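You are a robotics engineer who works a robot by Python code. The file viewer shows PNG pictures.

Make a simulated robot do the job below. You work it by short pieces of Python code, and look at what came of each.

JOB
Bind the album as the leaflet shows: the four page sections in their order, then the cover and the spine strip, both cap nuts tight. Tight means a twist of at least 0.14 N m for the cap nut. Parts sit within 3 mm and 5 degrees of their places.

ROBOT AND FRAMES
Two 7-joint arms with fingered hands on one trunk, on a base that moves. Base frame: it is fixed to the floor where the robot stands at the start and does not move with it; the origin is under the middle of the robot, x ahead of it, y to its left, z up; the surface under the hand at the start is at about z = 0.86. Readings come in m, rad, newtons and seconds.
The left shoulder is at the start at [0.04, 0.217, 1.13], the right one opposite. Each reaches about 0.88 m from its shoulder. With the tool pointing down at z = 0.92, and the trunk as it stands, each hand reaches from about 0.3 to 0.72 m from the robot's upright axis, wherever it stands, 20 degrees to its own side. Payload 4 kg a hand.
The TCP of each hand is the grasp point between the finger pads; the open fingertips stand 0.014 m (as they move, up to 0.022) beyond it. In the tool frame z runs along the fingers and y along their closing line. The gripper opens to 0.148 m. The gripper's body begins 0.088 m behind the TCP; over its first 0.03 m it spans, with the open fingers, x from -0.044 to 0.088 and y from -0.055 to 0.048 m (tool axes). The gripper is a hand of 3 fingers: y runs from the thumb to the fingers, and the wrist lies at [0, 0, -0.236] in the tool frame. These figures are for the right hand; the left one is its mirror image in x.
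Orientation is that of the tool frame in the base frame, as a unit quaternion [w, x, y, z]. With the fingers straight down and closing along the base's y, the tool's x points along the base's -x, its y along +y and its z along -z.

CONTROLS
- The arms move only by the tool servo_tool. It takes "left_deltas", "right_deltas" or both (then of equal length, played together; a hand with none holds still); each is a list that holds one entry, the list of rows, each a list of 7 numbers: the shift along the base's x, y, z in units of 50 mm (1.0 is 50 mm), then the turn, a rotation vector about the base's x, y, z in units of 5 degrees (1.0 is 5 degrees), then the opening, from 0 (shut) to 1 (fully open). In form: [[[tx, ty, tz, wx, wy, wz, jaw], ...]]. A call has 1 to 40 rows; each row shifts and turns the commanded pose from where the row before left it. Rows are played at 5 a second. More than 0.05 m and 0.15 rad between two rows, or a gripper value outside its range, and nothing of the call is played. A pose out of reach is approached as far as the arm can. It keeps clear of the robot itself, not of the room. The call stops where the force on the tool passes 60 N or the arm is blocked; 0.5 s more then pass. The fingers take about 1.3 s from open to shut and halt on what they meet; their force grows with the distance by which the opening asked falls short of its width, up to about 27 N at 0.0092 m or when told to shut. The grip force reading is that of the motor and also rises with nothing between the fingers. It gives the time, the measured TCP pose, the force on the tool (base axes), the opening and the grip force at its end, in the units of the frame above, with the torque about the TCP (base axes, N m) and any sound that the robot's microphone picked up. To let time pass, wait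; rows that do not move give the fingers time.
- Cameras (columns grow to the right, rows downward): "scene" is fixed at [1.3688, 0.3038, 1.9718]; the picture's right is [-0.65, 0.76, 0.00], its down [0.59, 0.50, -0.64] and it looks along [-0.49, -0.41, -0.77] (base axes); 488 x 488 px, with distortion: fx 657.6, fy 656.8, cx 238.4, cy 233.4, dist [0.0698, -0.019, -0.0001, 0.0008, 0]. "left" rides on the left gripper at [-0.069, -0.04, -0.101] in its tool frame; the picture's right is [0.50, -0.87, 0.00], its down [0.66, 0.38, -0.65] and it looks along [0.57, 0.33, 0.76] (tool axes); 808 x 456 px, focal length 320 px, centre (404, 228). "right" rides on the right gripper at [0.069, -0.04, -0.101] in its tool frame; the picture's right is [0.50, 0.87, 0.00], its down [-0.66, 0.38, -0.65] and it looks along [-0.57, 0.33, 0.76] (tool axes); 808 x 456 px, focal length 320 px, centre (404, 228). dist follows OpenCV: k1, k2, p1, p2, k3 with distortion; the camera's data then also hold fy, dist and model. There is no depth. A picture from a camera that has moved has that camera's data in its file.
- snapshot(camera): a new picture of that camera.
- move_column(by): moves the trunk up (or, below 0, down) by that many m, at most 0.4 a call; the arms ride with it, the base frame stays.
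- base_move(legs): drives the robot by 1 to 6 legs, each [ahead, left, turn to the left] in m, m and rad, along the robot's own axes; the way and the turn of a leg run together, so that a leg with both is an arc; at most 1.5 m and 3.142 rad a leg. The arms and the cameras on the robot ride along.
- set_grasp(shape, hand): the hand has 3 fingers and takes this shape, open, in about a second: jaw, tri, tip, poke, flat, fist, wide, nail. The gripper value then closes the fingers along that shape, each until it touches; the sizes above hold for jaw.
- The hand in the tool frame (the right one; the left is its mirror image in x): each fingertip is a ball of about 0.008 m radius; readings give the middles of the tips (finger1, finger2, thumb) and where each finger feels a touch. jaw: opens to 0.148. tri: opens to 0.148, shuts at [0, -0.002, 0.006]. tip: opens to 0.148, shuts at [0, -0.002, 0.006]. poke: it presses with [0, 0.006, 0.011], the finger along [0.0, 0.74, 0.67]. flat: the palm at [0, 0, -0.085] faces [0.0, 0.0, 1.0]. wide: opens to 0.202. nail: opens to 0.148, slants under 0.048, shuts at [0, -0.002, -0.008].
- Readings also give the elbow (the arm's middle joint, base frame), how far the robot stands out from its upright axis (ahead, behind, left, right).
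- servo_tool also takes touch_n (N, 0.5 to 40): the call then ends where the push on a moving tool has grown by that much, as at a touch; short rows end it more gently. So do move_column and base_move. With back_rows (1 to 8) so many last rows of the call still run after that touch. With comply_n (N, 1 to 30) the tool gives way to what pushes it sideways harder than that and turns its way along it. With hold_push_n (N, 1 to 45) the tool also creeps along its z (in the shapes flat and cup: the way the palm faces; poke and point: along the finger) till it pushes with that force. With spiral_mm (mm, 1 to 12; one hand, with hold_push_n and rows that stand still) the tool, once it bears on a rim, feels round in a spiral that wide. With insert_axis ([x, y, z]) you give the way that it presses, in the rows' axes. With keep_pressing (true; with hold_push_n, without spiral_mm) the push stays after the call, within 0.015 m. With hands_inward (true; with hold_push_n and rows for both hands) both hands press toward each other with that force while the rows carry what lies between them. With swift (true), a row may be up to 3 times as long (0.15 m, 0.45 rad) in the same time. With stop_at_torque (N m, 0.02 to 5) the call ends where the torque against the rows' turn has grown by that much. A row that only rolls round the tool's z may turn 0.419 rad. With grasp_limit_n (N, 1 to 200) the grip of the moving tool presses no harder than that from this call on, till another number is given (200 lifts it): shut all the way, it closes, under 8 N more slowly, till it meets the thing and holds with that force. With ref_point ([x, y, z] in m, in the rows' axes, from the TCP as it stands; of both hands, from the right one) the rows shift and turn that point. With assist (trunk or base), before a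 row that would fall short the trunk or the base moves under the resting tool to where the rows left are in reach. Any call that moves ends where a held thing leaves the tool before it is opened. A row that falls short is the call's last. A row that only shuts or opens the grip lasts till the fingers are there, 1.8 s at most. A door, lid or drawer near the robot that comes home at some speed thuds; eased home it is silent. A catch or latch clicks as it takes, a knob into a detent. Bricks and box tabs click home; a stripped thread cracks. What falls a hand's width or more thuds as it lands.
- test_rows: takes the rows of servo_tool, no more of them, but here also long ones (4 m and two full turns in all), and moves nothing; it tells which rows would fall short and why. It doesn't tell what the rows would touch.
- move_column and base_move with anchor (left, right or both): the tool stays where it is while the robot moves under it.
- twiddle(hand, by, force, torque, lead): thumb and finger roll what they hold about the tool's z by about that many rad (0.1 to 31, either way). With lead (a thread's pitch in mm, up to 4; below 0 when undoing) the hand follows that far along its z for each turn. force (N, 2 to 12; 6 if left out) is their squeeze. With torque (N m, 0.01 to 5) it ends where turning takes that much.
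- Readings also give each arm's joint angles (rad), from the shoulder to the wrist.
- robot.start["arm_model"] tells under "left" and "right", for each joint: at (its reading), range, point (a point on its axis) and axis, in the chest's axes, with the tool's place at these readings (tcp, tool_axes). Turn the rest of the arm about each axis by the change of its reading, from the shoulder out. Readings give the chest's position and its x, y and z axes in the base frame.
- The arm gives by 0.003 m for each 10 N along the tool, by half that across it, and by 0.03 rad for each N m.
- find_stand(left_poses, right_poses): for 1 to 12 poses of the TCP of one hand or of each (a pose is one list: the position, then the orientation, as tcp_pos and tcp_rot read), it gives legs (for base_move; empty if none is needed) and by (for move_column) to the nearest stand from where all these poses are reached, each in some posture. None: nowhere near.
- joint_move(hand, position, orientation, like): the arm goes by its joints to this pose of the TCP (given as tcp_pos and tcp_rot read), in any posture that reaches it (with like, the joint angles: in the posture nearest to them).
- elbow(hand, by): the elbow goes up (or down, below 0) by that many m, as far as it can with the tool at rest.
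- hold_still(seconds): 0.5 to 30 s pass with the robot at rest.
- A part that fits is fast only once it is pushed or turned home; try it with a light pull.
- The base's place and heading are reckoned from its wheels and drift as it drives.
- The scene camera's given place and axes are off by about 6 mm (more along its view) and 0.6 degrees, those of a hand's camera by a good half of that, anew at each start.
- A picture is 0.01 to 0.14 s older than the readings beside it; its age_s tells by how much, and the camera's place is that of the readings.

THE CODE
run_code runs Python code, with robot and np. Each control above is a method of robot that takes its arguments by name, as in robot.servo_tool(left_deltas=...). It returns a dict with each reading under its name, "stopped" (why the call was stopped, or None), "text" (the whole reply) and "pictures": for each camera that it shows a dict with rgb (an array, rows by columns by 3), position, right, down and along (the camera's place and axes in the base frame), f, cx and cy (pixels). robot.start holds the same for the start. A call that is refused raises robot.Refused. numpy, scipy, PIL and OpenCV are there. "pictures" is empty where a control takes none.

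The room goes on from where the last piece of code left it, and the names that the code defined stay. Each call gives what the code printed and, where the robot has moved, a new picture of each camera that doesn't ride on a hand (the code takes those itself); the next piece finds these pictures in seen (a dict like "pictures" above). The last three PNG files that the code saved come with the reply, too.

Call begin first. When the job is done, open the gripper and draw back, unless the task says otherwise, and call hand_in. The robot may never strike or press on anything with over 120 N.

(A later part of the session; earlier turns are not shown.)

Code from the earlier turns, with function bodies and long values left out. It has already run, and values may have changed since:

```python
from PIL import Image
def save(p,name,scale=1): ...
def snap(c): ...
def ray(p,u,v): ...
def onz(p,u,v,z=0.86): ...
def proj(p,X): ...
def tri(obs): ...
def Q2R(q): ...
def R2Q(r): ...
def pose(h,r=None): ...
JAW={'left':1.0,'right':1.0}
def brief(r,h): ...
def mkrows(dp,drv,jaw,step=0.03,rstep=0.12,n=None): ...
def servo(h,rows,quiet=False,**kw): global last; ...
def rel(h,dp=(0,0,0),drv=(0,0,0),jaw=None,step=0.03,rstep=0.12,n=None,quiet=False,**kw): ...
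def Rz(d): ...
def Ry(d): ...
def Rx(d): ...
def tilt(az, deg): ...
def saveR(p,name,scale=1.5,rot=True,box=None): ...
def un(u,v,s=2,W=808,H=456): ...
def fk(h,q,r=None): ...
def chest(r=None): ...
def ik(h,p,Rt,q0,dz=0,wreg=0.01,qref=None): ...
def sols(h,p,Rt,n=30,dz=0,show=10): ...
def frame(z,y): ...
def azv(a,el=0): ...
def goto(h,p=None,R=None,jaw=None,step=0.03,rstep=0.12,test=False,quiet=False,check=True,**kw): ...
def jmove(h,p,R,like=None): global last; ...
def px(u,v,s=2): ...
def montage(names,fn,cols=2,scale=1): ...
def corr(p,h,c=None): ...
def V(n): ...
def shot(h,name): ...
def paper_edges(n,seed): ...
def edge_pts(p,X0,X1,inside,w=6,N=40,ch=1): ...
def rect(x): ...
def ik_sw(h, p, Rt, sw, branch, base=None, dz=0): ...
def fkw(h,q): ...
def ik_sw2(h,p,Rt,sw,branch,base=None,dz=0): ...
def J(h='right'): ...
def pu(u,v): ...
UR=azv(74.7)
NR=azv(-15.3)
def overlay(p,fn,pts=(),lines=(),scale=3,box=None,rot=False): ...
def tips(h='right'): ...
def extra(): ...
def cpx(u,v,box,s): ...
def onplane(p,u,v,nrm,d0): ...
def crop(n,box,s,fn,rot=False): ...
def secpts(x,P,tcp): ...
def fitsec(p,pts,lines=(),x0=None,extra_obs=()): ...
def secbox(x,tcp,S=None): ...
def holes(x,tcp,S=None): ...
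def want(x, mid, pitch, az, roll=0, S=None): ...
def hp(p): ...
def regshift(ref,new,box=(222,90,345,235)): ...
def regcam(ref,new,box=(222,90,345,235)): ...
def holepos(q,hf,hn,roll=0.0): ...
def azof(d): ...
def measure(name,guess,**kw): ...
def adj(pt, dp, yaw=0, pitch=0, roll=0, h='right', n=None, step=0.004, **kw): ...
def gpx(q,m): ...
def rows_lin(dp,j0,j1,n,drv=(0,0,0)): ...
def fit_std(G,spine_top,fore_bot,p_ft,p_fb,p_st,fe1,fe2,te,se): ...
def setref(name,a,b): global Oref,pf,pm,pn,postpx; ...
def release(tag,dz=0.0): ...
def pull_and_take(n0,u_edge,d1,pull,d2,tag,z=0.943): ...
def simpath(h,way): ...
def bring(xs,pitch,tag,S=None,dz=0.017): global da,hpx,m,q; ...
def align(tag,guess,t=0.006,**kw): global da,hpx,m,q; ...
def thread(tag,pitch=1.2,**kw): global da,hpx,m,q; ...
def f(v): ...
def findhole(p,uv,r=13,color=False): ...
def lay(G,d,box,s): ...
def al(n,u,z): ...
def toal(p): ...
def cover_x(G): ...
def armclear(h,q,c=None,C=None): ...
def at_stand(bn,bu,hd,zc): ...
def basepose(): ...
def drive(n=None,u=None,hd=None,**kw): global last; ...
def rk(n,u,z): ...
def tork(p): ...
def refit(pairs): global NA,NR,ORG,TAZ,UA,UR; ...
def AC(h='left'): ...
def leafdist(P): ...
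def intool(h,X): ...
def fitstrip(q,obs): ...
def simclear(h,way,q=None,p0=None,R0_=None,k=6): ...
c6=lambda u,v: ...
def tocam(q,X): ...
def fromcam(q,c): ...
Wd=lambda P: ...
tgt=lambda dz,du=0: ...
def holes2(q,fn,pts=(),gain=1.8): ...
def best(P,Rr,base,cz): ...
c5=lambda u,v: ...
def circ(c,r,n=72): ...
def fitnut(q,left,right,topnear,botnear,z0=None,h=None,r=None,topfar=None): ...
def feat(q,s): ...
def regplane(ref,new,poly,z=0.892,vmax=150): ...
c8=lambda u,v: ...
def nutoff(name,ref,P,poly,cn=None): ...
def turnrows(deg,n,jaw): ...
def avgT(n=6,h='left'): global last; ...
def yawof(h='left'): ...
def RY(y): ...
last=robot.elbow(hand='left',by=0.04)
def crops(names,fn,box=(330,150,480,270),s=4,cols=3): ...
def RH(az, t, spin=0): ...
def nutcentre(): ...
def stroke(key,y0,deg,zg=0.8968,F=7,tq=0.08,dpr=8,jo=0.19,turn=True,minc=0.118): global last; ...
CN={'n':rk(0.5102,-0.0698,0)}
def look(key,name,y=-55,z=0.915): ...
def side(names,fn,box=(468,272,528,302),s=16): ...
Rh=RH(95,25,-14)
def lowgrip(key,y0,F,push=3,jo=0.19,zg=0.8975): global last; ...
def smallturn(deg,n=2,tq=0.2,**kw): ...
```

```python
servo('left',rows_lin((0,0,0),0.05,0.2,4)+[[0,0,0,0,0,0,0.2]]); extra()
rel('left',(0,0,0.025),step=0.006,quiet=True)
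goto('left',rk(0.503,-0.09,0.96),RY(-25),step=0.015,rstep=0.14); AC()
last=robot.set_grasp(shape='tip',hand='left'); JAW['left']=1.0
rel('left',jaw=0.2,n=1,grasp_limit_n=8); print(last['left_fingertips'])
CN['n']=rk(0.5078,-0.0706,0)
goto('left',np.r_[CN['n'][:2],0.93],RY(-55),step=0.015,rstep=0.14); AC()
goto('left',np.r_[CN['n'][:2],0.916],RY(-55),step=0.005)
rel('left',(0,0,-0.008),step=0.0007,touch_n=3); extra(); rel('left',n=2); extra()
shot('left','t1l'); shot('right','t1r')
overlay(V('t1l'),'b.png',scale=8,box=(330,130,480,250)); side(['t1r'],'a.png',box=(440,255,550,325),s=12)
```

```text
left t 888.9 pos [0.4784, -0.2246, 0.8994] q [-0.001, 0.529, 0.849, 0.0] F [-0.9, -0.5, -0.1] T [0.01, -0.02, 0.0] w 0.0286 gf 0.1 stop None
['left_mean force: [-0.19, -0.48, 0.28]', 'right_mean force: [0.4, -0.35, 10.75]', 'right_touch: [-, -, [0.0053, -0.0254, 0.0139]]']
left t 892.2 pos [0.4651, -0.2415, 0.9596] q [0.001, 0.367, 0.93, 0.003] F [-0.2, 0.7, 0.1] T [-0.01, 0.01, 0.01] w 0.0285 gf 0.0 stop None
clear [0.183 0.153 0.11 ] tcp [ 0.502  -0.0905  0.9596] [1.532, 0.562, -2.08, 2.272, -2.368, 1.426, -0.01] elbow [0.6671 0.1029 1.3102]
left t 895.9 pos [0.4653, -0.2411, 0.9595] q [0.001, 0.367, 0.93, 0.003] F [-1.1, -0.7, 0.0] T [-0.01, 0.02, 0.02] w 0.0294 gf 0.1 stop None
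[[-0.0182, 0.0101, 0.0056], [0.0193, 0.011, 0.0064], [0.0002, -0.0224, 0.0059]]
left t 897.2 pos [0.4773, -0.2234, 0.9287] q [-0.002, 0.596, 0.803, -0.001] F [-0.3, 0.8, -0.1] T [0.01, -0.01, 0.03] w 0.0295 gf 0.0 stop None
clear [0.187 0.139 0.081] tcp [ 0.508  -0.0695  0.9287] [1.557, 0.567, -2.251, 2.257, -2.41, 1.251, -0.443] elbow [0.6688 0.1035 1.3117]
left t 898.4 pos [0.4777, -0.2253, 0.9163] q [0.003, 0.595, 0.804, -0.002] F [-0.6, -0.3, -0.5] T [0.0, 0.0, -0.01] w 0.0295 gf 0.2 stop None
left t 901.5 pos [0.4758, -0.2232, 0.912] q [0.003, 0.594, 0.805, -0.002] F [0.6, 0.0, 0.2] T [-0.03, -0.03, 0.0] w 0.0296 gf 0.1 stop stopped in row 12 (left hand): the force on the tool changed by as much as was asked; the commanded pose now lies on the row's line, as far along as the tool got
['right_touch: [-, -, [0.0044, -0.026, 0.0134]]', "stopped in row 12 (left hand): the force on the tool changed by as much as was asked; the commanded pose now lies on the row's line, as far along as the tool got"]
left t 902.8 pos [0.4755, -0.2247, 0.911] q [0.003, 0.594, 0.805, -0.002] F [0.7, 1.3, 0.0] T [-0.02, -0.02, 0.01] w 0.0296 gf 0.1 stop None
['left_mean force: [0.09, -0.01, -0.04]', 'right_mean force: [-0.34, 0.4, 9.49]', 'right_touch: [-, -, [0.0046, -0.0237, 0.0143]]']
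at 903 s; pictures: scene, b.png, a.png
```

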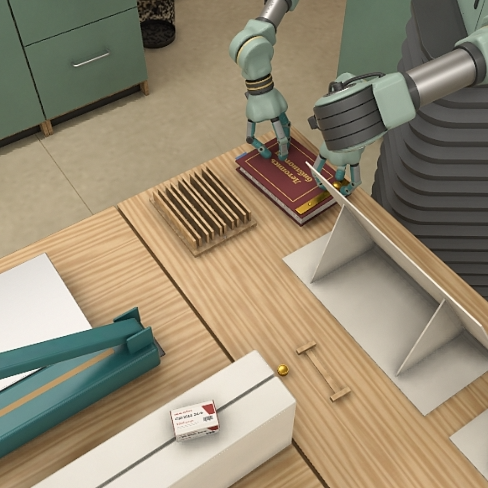

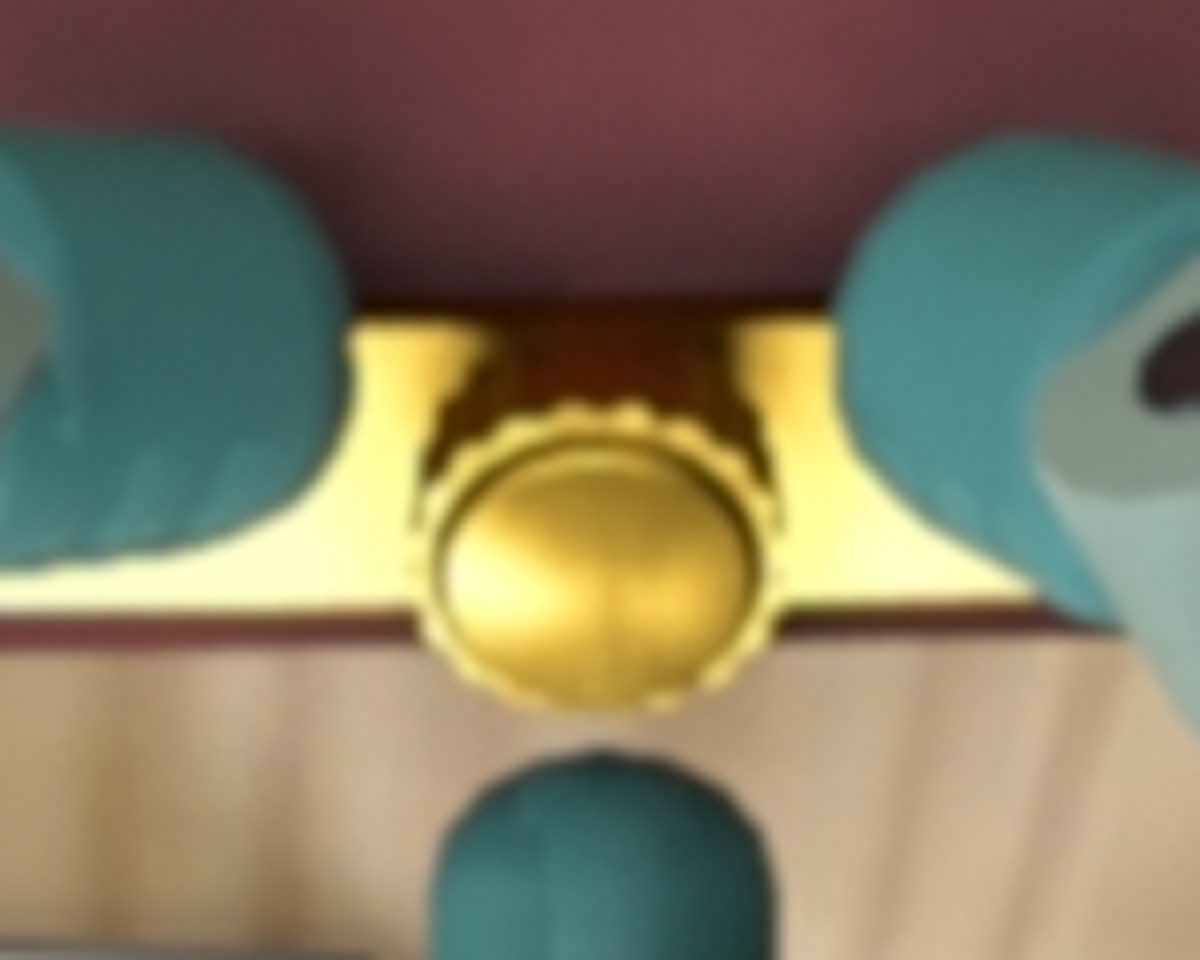

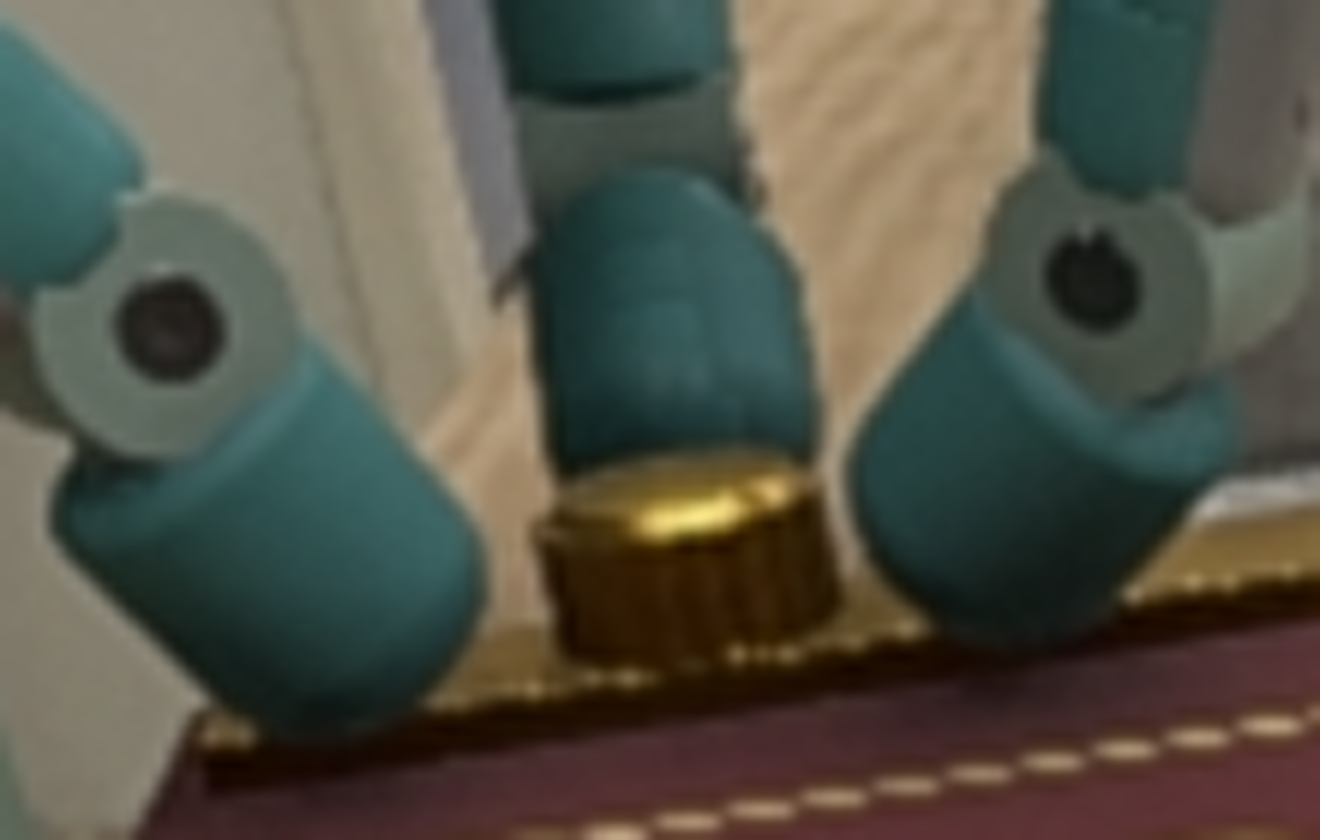

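```python
goto('left',np.r_[CN['n'][:2],0.9135],RY(-30),rstep=0.14)
servo('left',[[0,0,0,0,0,0,JAW['left']]]*6,hold_push_n=6); extra()
servo('left',[[0,0,0,0,0,0,0.0]]*6,grasp_limit_n=10,hold_push_n=6); extra(); print(last['left_fingertips'],nutcentre())
T0=avgT(3)
for i in range(5):
    r=smallturn(5,3,tq=0.12)
    if r['stopped'] or r['left_wrist_torque'][2]>0.12: break
avgT(4); extra()
shot('left','t2l'); shot('right','t2r')
overlay(V('t2l'),'b.png',scale=8,box=(330,130,480,250)); side(['t2r'],'a.png',box=(440,255,550,325),s=12)
```

```text
left t 904.1 pos [0.4794, -0.2235, 0.9149] q [-0.003, 0.406, 0.914, -0.002] F [-0.3, 0.1, -0.1] T [0.01, -0.02, -0.03] w 0.0296 gf 0.1 stop None
left t 905.4 pos [0.4788, -0.2241, 0.9093] q [0.0, 0.407, 0.913, -0.002] F [1.3, -0.1, 6.9] T [-0.07, -0.12, 0.02] w 0.03 gf 0.0 stop None
['left_mean force: [0.6, -0.01, 3.64]', 'right_mean force: [0.06, 0.31, 11.74]', 'right_touch: [-, -, [0.0047, -0.0247, 0.0141]]']
left t 907.9 pos [0.4789, -0.2246, 0.913] q [-0.002, 0.407, 0.913, -0.001] F [-0.4, -0.4, 0.4] T [-0.01, -0.02, 0.01] w 0.0 gf 2.2 stop stopped in row 6 (left hand): the held thing left the tool; the commanded pose is now the measured one
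['left_mean force: [-0.41, -0.71, 10.01]', 'right_mean force: [1.14, -1.59, 11.46]', 'right_touch: [-, -, [0.0036, -0.0228, 0.0126]]', 'stopped in row 6 (left hand): the held thing left the tool; the commanded pose is now the measured one']
[[-0.0083, 0.0044, 0.0077], [0.0079, 0.0036, 0.007], [-0.0002, -0.007, 0.0069]] None
T [0.007 0.023 0.007] +- [0.003 0.014 0.007] F [-0.7   0.23  0.03]
yaw -34.8 (4.8) z 0.9169 F [-0.1, -0.2, -0.9] T [0.0, -0.01, 0.0] gf 10.7 w 0.0 None None  
yaw -40.0 (5.2) z 0.9158 F [-0.9, 0.0, 0.1] T [-0.03, 0.02, -0.01] gf 9.8 w 0.0 None None  
yaw -45.1 (5.1) z 0.9148 F [-0.1, -0.5, 1.5] T [0.0, 0.03, -0.02] gf 10.1 w 0.0 None None  
yaw -50.0 (4.9) z 0.9147 F [0.2, 0.1, -0.5] T [0.01, 0.01, 0.01] gf 10.1 w 0.0 None None  
yaw -55.0 (5.0) z 0.9148 F [-0.3, -0.3, 0.4] T [-0.01, 0.0, -0.02] gf 10.3 w 0.0 None None  
T [-0.008 -0.005  0.008] +- [0.01  0.008 0.009] F [-0.1   0.08  0.2 ]
['left_mean force: [-0.2, 0.11, -0.05]', 'right_mean force: [-3.04, -5.43, 11.53]', 'right_touch: [-, -, [0.0058, -0.0211, 0.0098]]']
at 917 s; pictures: scene, b.png, a.png
```

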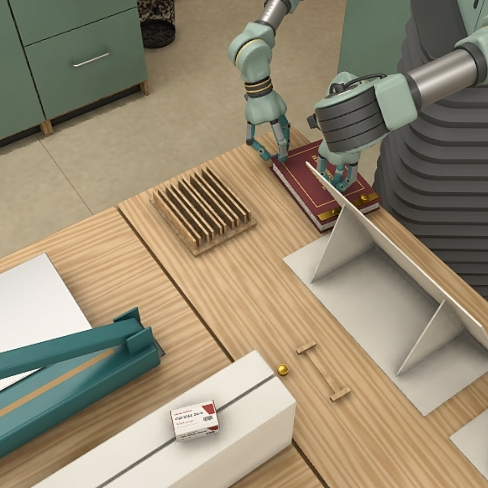

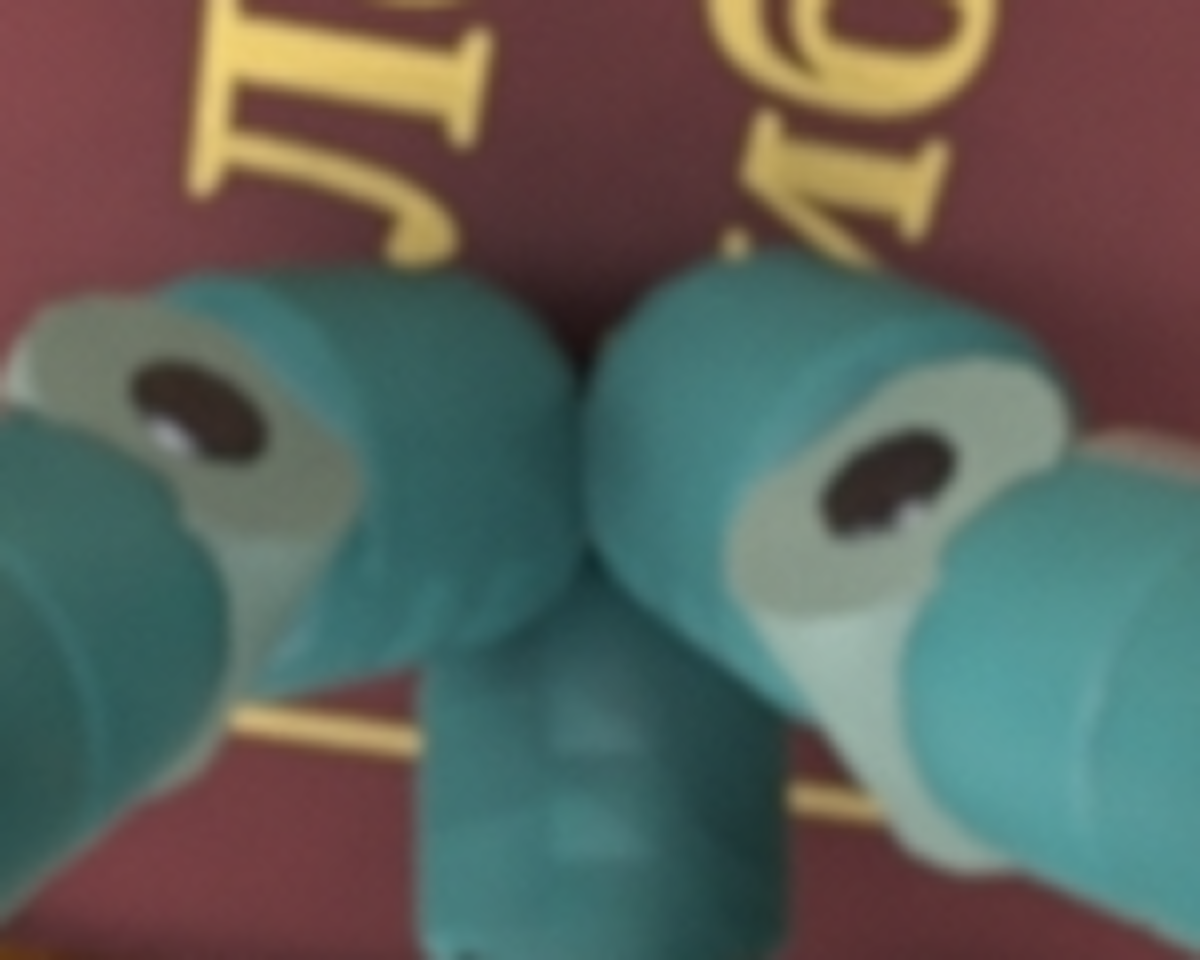

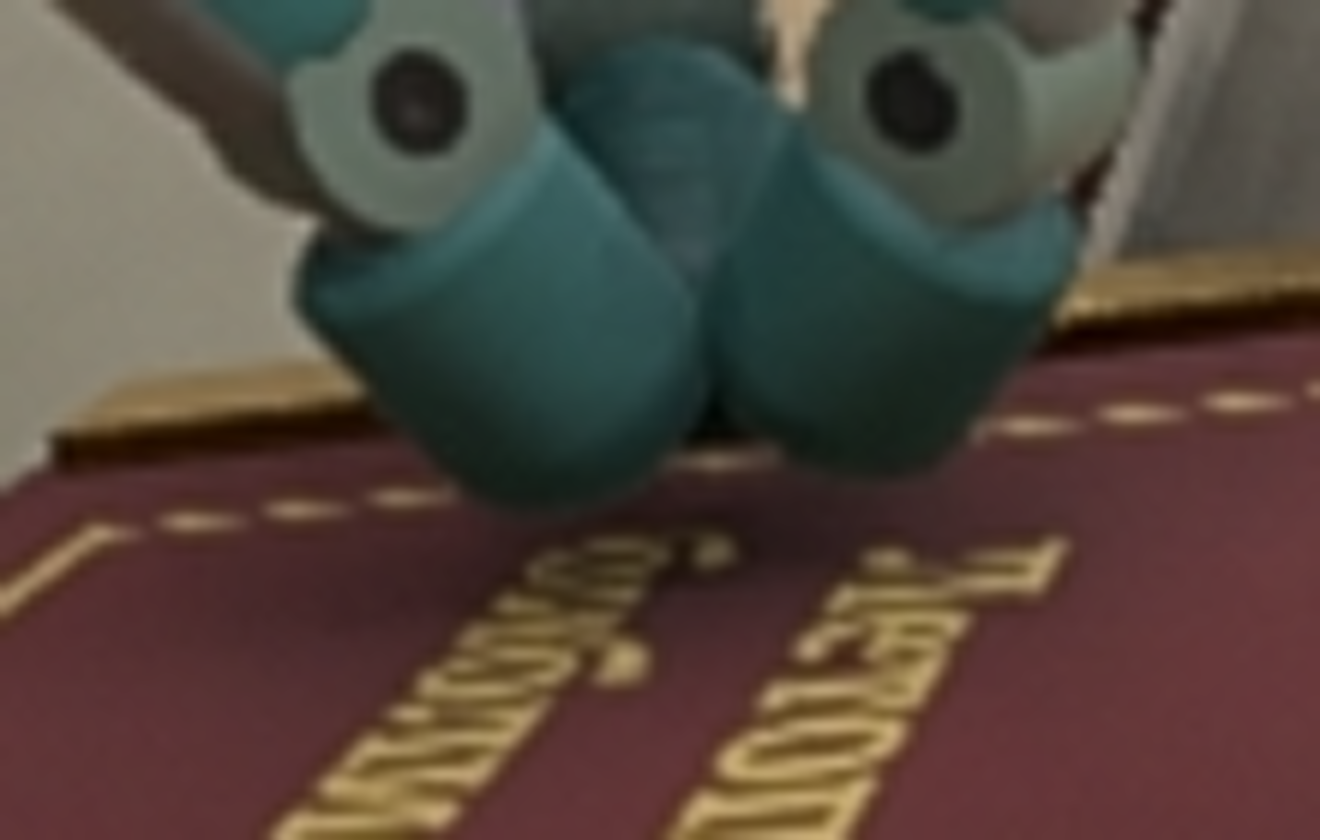

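```python
print(last['text'])
overlay(V('t2l'),'b.png',scale=2); overlay(V('t2r'),'a.png',scale=2,rot=True)
s=robot.snapshot(camera='scene')['pictures']['scene']
Image.fromarray(s['rgb'][100:280,220:420]).resize((1200,1080),Image.BICUBIC).save('s.png')
```

```text
time_s: 917.3
left_tcp_pos: [0.4777, -0.2244, 0.9147]
left_tcp_rot: [-0.003, 0.595, 0.804, 0.0]
left_force: [0.1, 0.4, -0.3]
left_mean force: [-0.2, 0.11, -0.05]
left_wrist_torque: [-0.03, 0.01, 0.01]
left_width: 0.0
left_finger_force: 10.3
left_shape: tip
left_fingertips: [[-0.0074, 0.0054, 0.0081], [0.0079, 0.0051, 0.0078], [0.0004, -0.0086, 0.0085]]
left_joint angles: [1.51, 0.572, -2.238, 2.229, -2.436, 1.258, -0.459]
left_elbow: [0.6839, -0.104, 1.2995]
right_tcp_pos: [0.4732, -0.392, 0.9043]
right_tcp_rot: [0.105, -0.276, 0.937, 0.188]
right_force: [-1.8, -5.8, 13.0]
right_mean force: [-3.04, -5.43, 11.53]
right_still pressing with: 12
right_wrist_torque: [0.0, 0.26, 0.08]
right_width: 0.0339
right_finger_force: 0.1
right_shape: jaw
right_fingertips: [[0.0181, 0.0109, 0.004], [-0.0219, 0.0119, 0.0064], [-0.0003, -0.0242, 0.0062]]
right_touch: [-, -, [0.0058, -0.0211, 0.0098]]
right_joint angles: [1.211, 0.164, -1.689, 1.223, -1.801, 1.349, 0.658]
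right_elbow: [0.187, -0.5071, 1.2063]
trunk travel left (down, up): [-0.508, -0.002]
robot x, y, heading: [0.1529, -0.0547, -0.924]
stands out: [0.579, 0.276, 0.471, 0.317]
chest position: [0.1562, -0.0583, 1.3357]
chest axes: [[0.6003, -0.7998, -0.0042], [0.7998, 0.6003, 0.0002], [0.0023, -0.0034, 1.0]]
at 919 s; pictures: b.png, a.png, s.png
```

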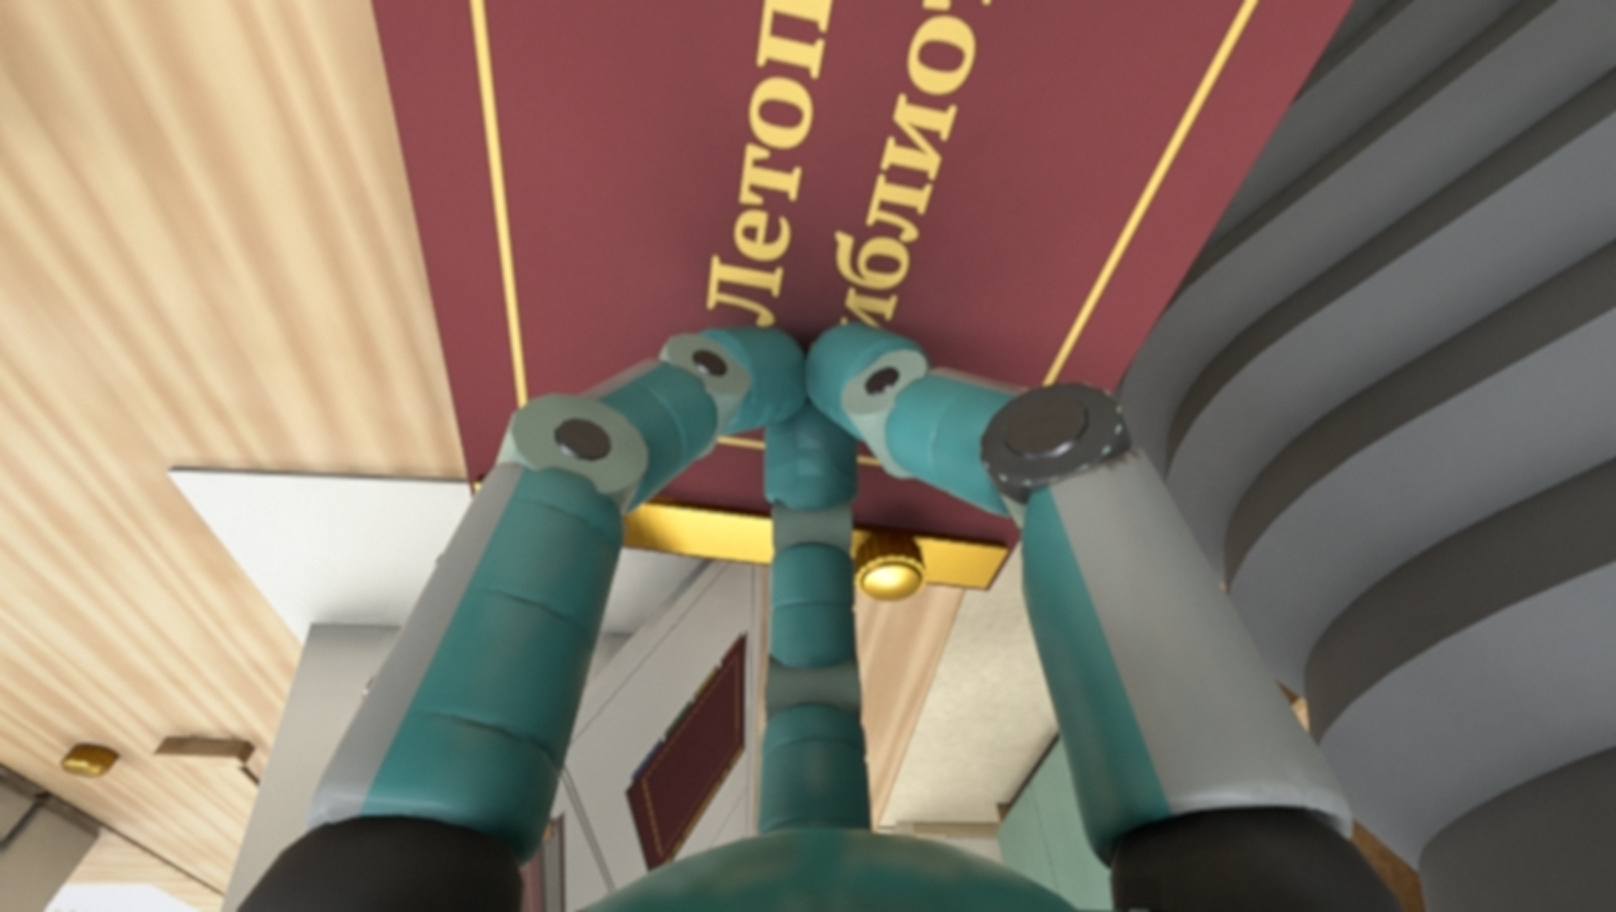

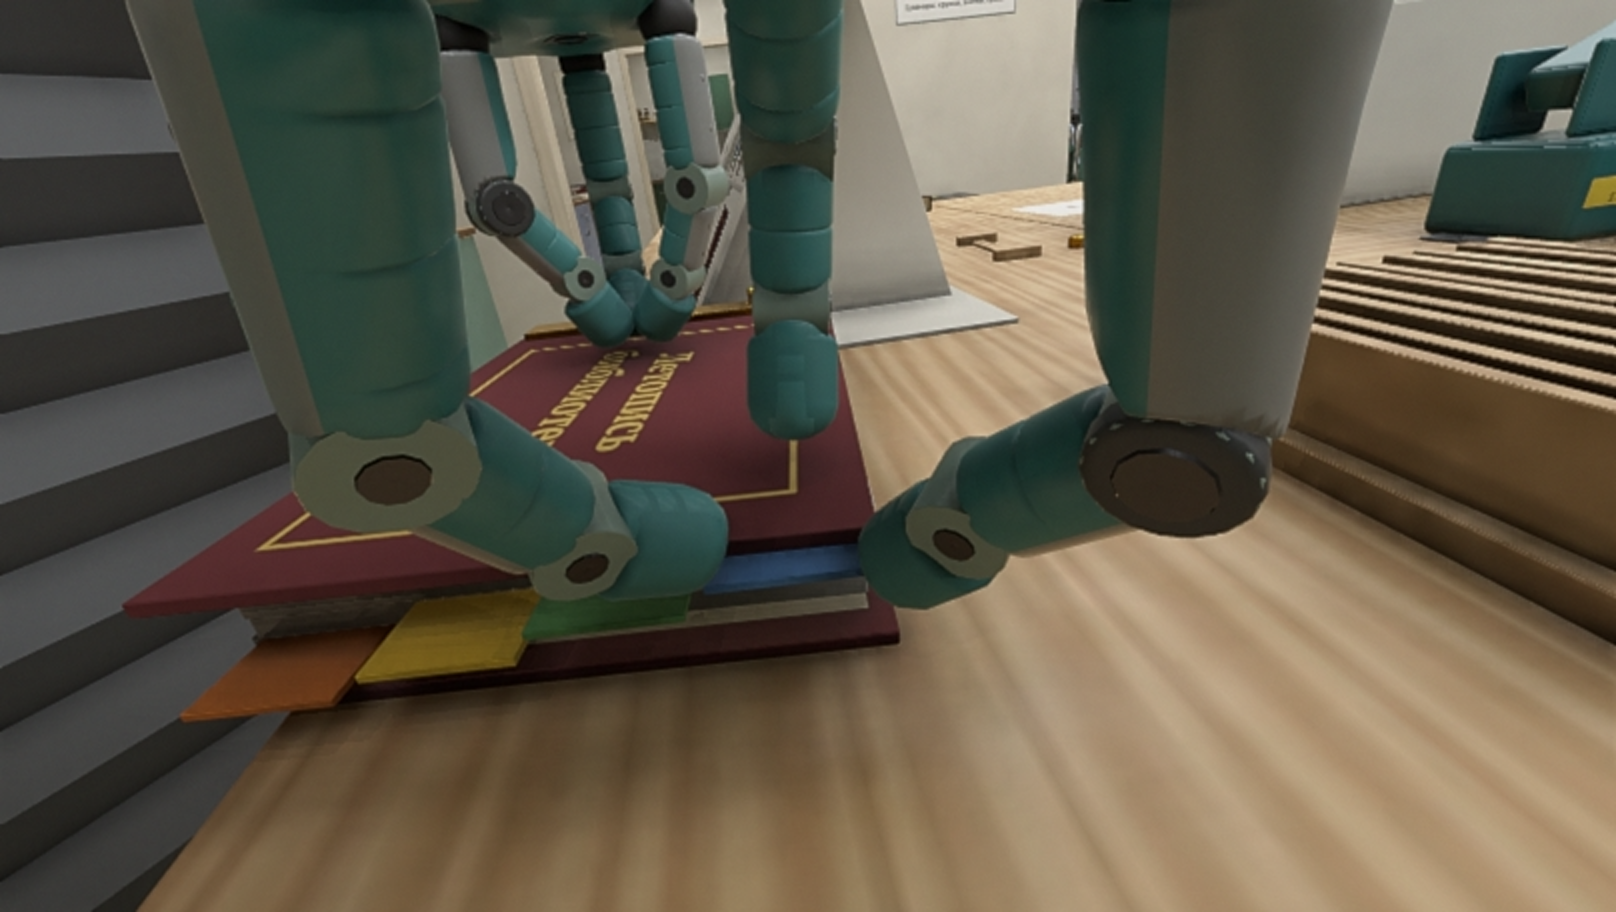

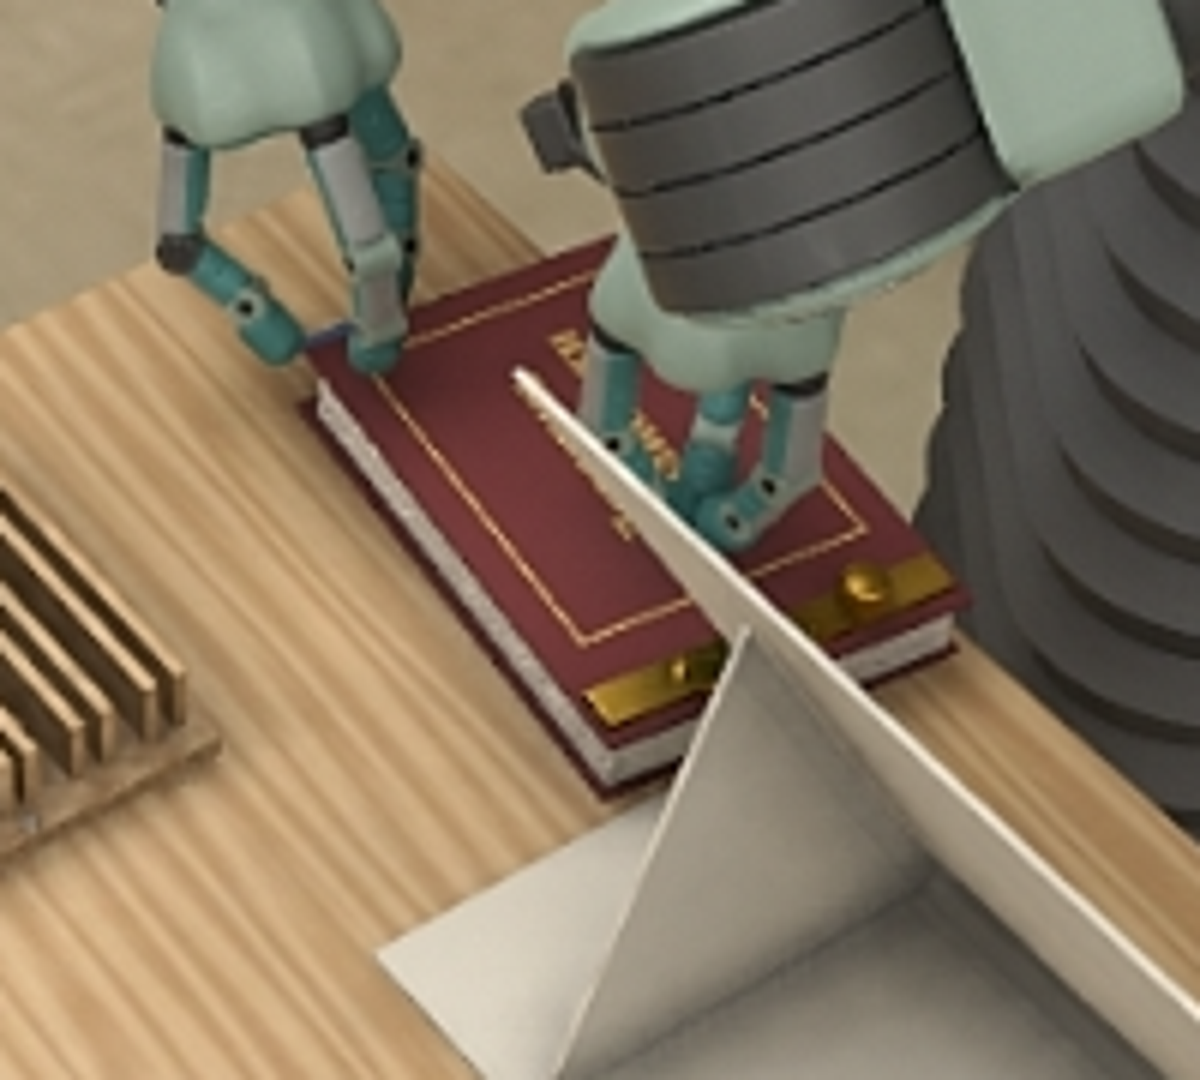

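```python
rel('right',np.array([0,0,0.05])-UR*0.012,step=0.006); extra()
rel('left',(0,0,0.05),step=0.01); rel('left',jaw=0.3,n=1,quiet=True); AC()
ql=shot('left','m1l'); qr=shot('right','m1r')
overlay(ql,'b.png',scale=2); overlay(qr,'a.png',scale=2)
```

```text
right t 924.5 pos [0.4712, -0.3971, 0.9486] q [0.106, -0.275, 0.936, 0.19] F [0.8, -0.5, 0.2] T [0.0, 0.01, 0.03] w 0.0327 gf 0.0 stop None
[]
left t 926.7 pos [0.4776, -0.224, 0.9665] q [-0.004, 0.595, 0.804, 0.0] F [-0.8, -0.2, 0.0] T [0.01, -0.01, -0.03] w 0.0 gf 9.7 stop None
clear [0.21  0.163 0.091] tcp [ 0.5088 -0.07    0.9668] [1.627, 0.6, -2.192, 2.327, -2.335, 1.316, -0.483] elbow [0.6738 0.1162 1.3385]
at 929 s; pictures: scene, b.png, a.png
```

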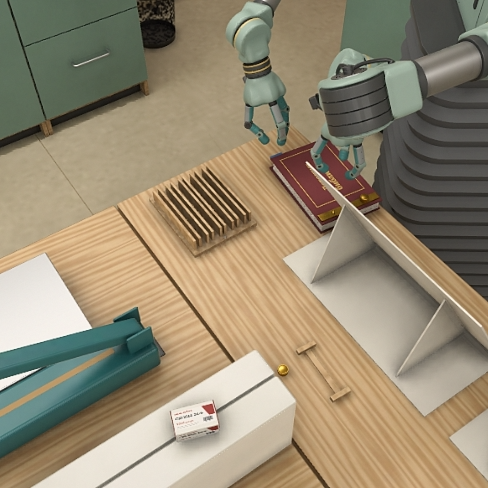

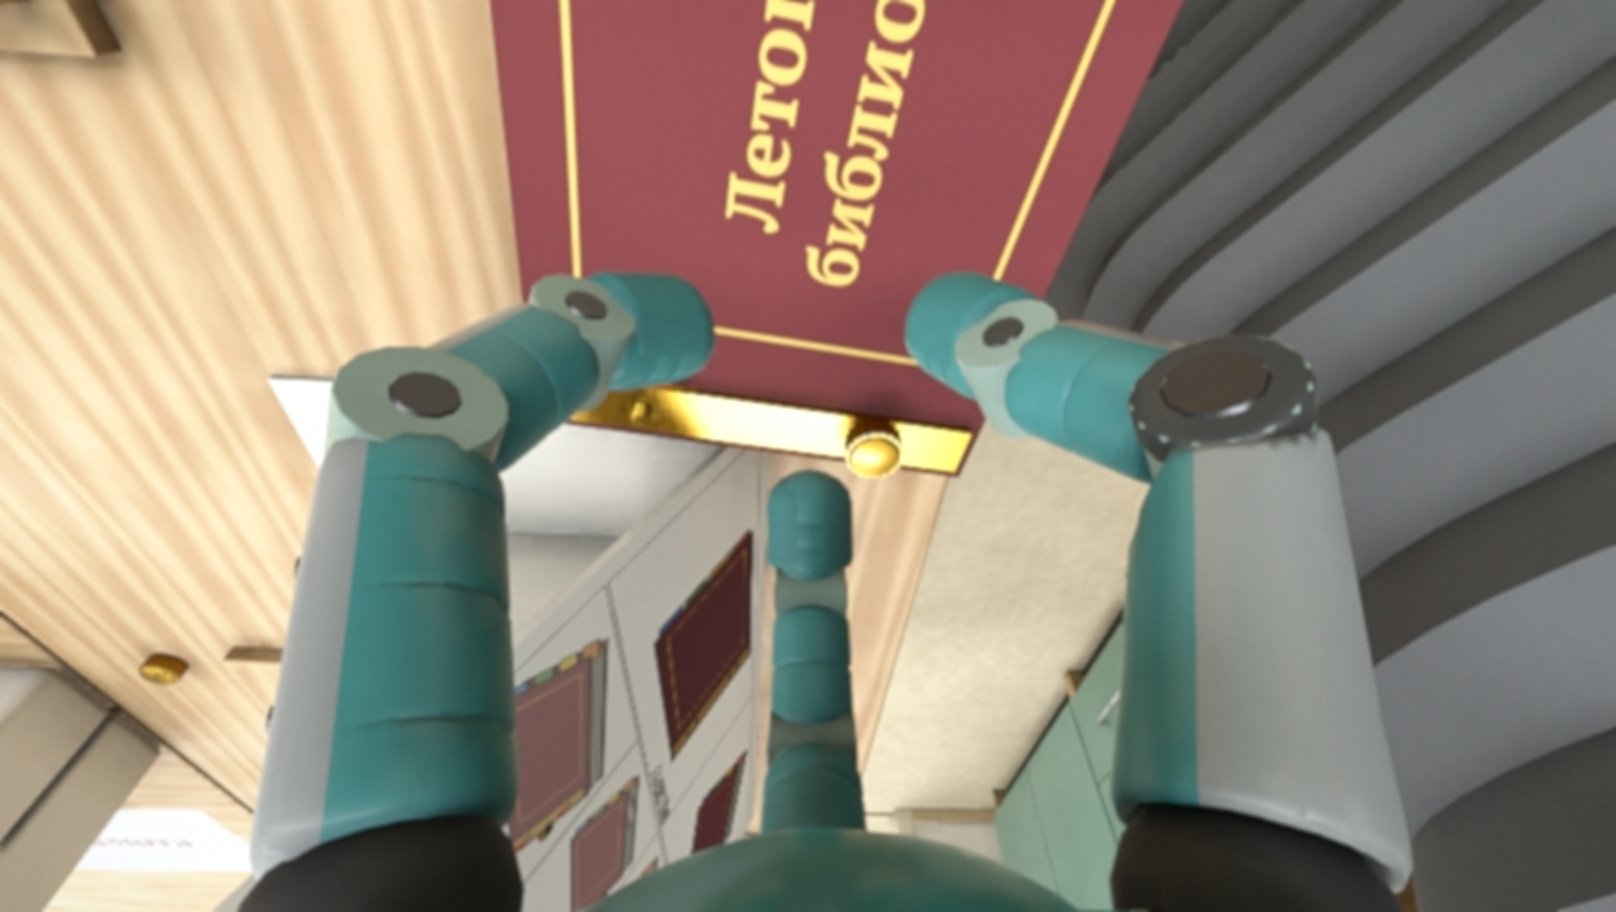

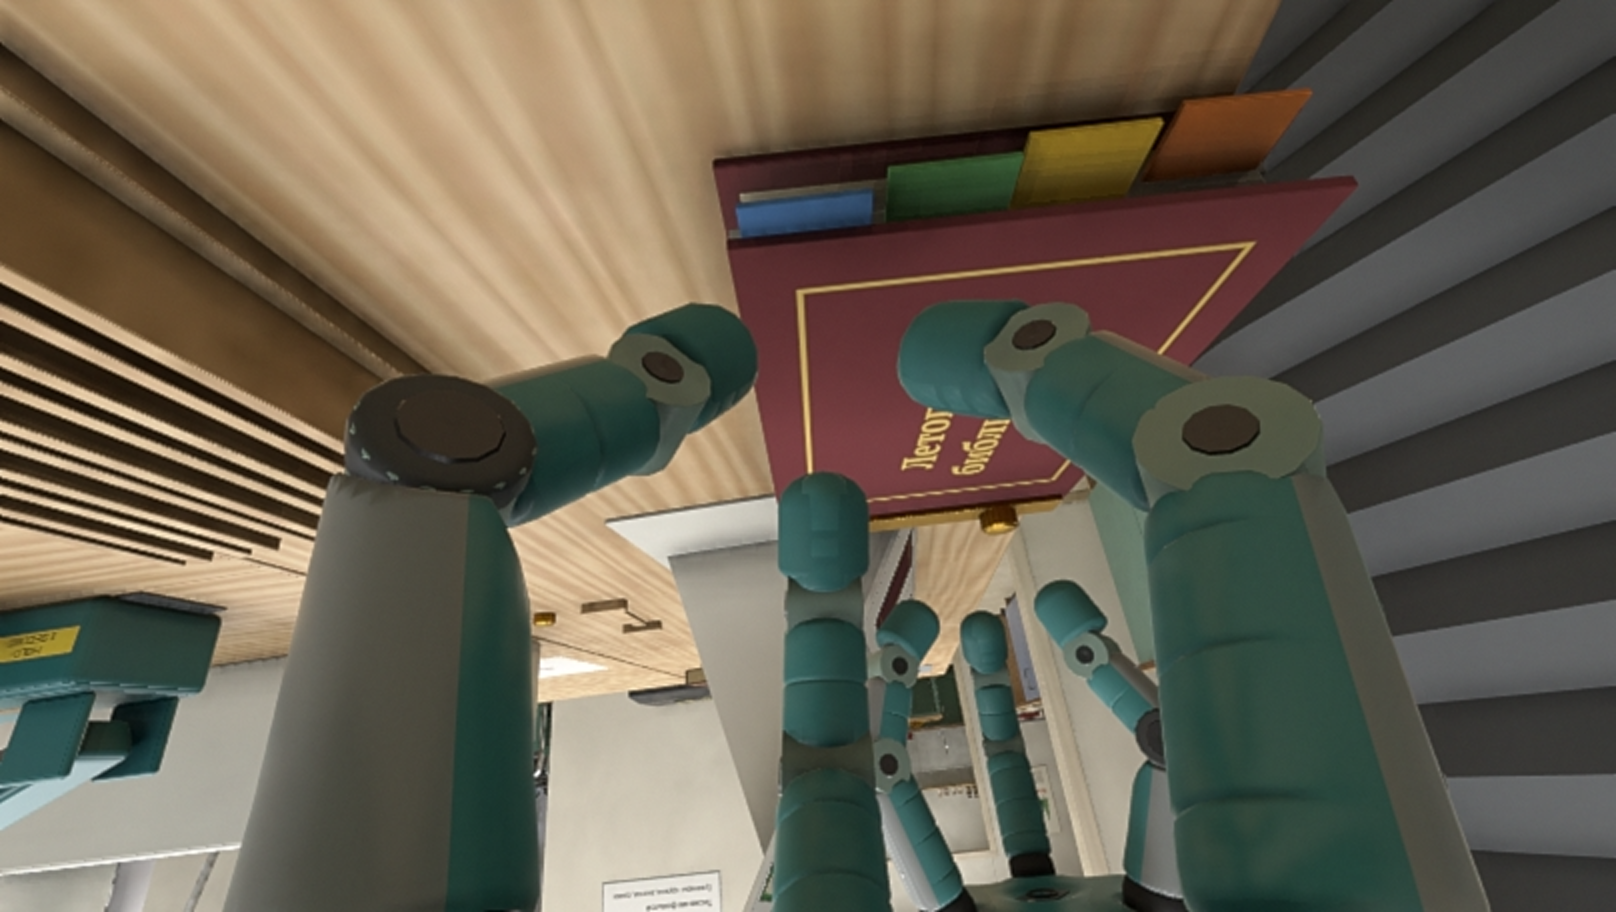

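```python
Nn=onz(ql,*px(873,453),0.9045); Pf=onz(ql,*px(637,417),0.903); print('nut',tork(Nn),'far post',tork(Pf),'az',azof((Pf-Nn)*[1,1,0])-TAZ)
print('cover fore corners',tork(onz(qr,*px(727,246),0.892)),tork(onz(qr,*px(1357,185),0.892)),'base corner',tork(onz(qr,*px(713,158),0.860)))
print('leaflet foot corner now',tork(onz(ql,*px(270,376),0.861)),'before',tork(onz(V('k1l'),*px(158,461),0.861)))
print('table edge',tork(onz(qr,*px(1279,5),0.86)),tork(onz(qr,*px(1245,85),0.86)))
qo=V('r1'); print('before: cover corner',tork(onz(qo,*px(381,279),0.892)))
```

```text
nut [ 0.4834 -0.0066  0.9045] far post [ 0.5616 -0.0157  0.903 ] az -6.681131762328267
cover fore corners [ 0.5726 -0.2343  0.892 ] [ 0.4199 -0.2157  0.892 ] base corner [ 0.5749 -0.2326  0.86  ]
leaflet foot corner now [0.7095 0.0064 0.861 ] before [0.7116 0.0075 0.861 ]
table edge [ 0.4393 -0.2431  0.86  ] [ 0.4374 -0.223   0.86  ]
before: cover corner [ 0.6418 -0.2734  0.892 ]
at 929 s; pictures: none, as the robot has not moved
```

```python
goto('right',rk(0.52,-0.33,1.0),Rh,step=0.02)
last=robot.set_grasp(shape='nail',hand='left'); JAW['left']=1.0
rel('left',jaw=0.22,n=1,grasp_limit_n=6,quiet=True)
goto('left',np.r_[Nn[:2],0.935],RY(-35),step=0.012); AC()
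goto('left',np.r_[Nn[:2],0.912],RY(-35),step=0.006); AC()
q=shot('left','m2l'); overlay(q,'b.png',pts=[Nn],scale=2)
```

```text
right t 931.1 pos [0.4092, -0.4758, 0.9972] q [0.107, -0.278, 0.936, 0.189] F [-0.2, -0.2, -0.1] T [-0.01, 0.02, -0.01] w 0.0327 gf 0.0 stop None
left t 937.3 pos [0.4728, -0.1545, 0.9342] q [-0.002, 0.447, 0.894, -0.003] F [0.0, -0.4, 0.4] T [-0.02, 0.01, 0.01] w 0.0328 gf 0.0 stop None
clear [0.159 0.136 0.068] tcp [ 0.4824 -0.0054  0.9342] [1.456, 0.74, -2.224, 2.466, -2.646, 1.431, -0.103] elbow [0.6654 0.1726 1.2896]
left t 938.4 pos [0.4744, -0.1577, 0.9129] q [0.001, 0.448, 0.894, -0.001] F [-0.1, 0.7, 0.5] T [0.01, -0.02, -0.01] w 0.0328 gf 0.2 stop None
clear [0.143 0.122 0.056] tcp [ 0.4849 -0.0079  0.9129] [1.403, 0.726, -2.234, 2.414, -2.688, 1.417, -0.101] elbow [0.6653 0.1664 1.269 ]
at 938 s; pictures: scene, b.png
```

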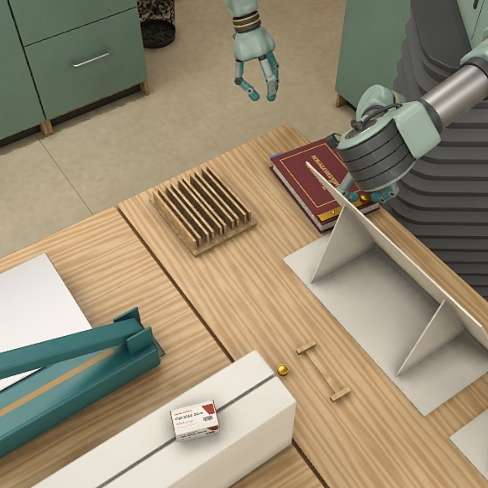

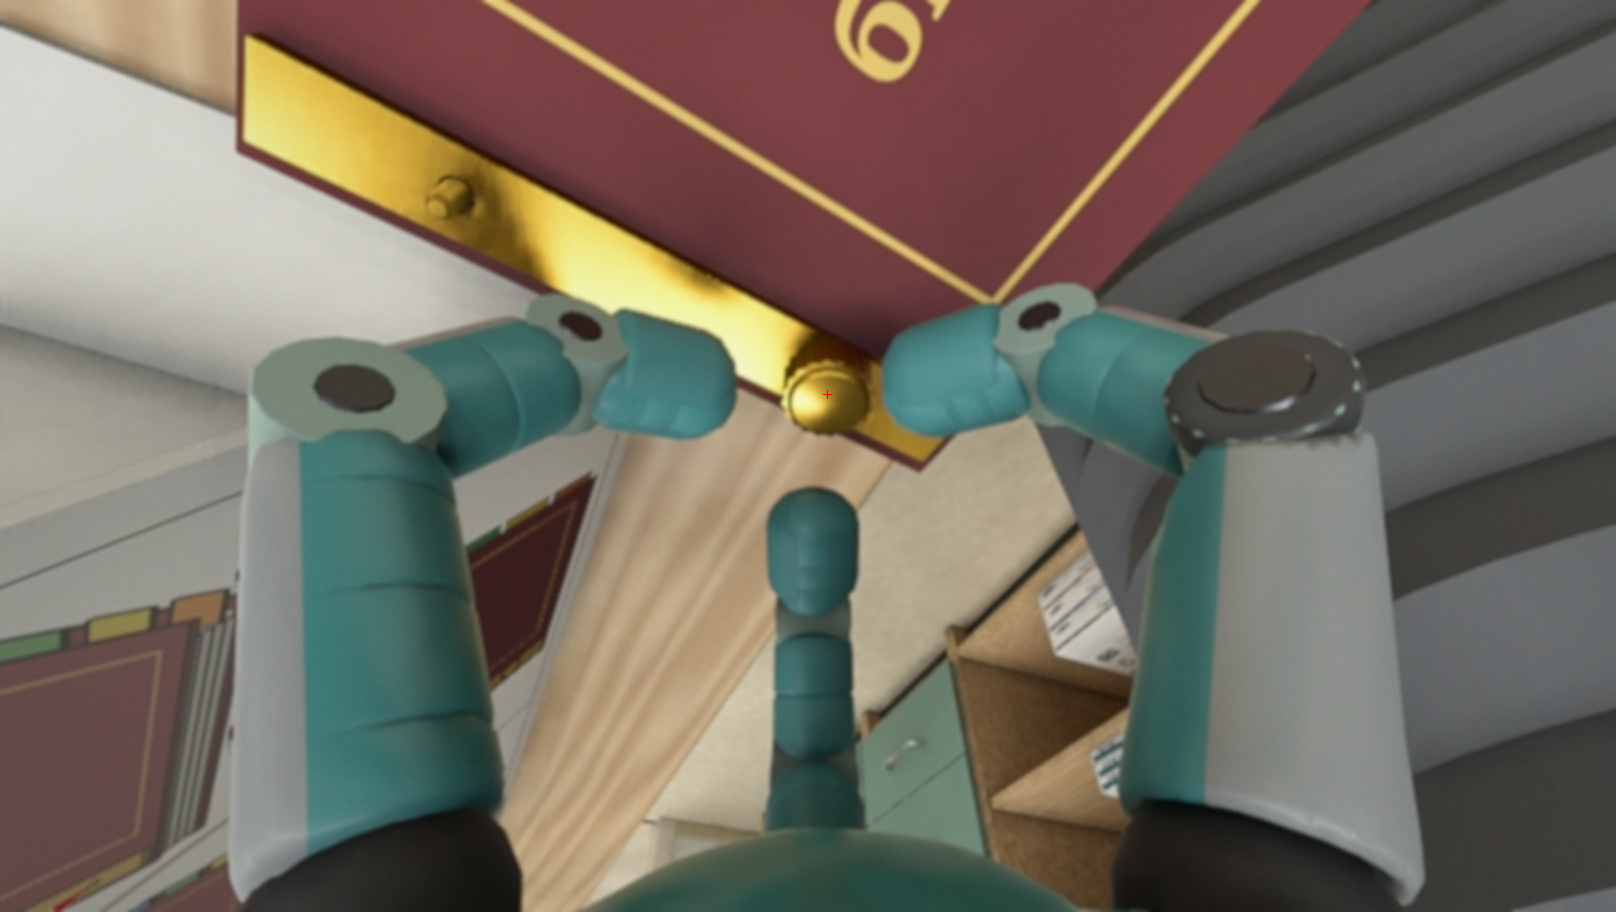

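```python
def nutpos(q,u,v,z=0.9045):
    r=np.array(q['right'])*[1,1,0]; return onz(q,u,v,z)+0.0018*r/np.linalg.norm(r)
Nn=nutpos(q,*px(826,397)); print(tork(Nn))
goto('left',np.r_[Nn[:2],0.900],RY(-35),step=0.003)
rel('left',(0,0,-0.006),step=0.0007,touch_n=3); extra()
r=servo('left',rows_lin((0,0,0),JAW['left'],0.085,6)+[[0,0,0,0,0,0,0.085]]*3,grasp_limit_n=6); extra(); print(nutcentre(),last['left_fingertips'])
r=rel('left',-UR*0.03+NR*0.002,step=0.002); extra()
q=shot('left','m3l'); overlay(q,'b.png',scale=2)
```

```text
[ 0.4817 -0.0066  0.9045]
left t 940.3 pos [0.4729, -0.1538, 0.9] q [0.002, 0.444, 0.896, 0.003] F [-0.1, -0.5, 0.0] T [0.01, 0.03, 0.03] w 0.0328 gf 0.1 stop None
left t 942.4 pos [0.4711, -0.1542, 0.8943] q [0.003, 0.444, 0.896, 0.003] F [-0.4, 1.0, 2.2] T [-0.07, -0.01, 0.01] w 0.0328 gf 0.1 stop None
['left_touch: [[-0.0168, 0.0091, -0.0008], -, -]']
left t 945.0 pos [0.471, -0.1542, 0.8942] q [0.002, 0.444, 0.896, 0.003] F [-1.2, 0.1, 1.1] T [0.0, -0.01, 0.02] w 0.0179 gf 5.1 stop None
['left_mean force: [-0.32, 0.03, 1.02]', 'left_touch: [[-0.0073, 0.003, -0.0094], [0.0085, 0.0057, -0.0089], [0.0013, -0.0108, -0.0079]]', 'right_mean force: [0.05, -0.05, 0.2]']
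[ 0.001  -0.0008  0.    ] [[-0.0132, 0.0079, -0.0087], [0.0137, 0.0087, -0.0086], [-0.0003, -0.0168, -0.0092]]
left t 948.7 pos [0.4635, -0.1808, 0.8946] q [0.003, 0.443, 0.896, 0.005] F [0.4, 5.3, 2.3] T [-0.05, 0.03, 0.01] w 0.0179 gf 6.3 stop None
['left_touch: [[-0.0066, 0.0051, -0.0087], [0.0097, 0.0049, -0.0088], [0.0014, -0.0096, -0.0086]]']
at 949 s; pictures: scene, b.png
```

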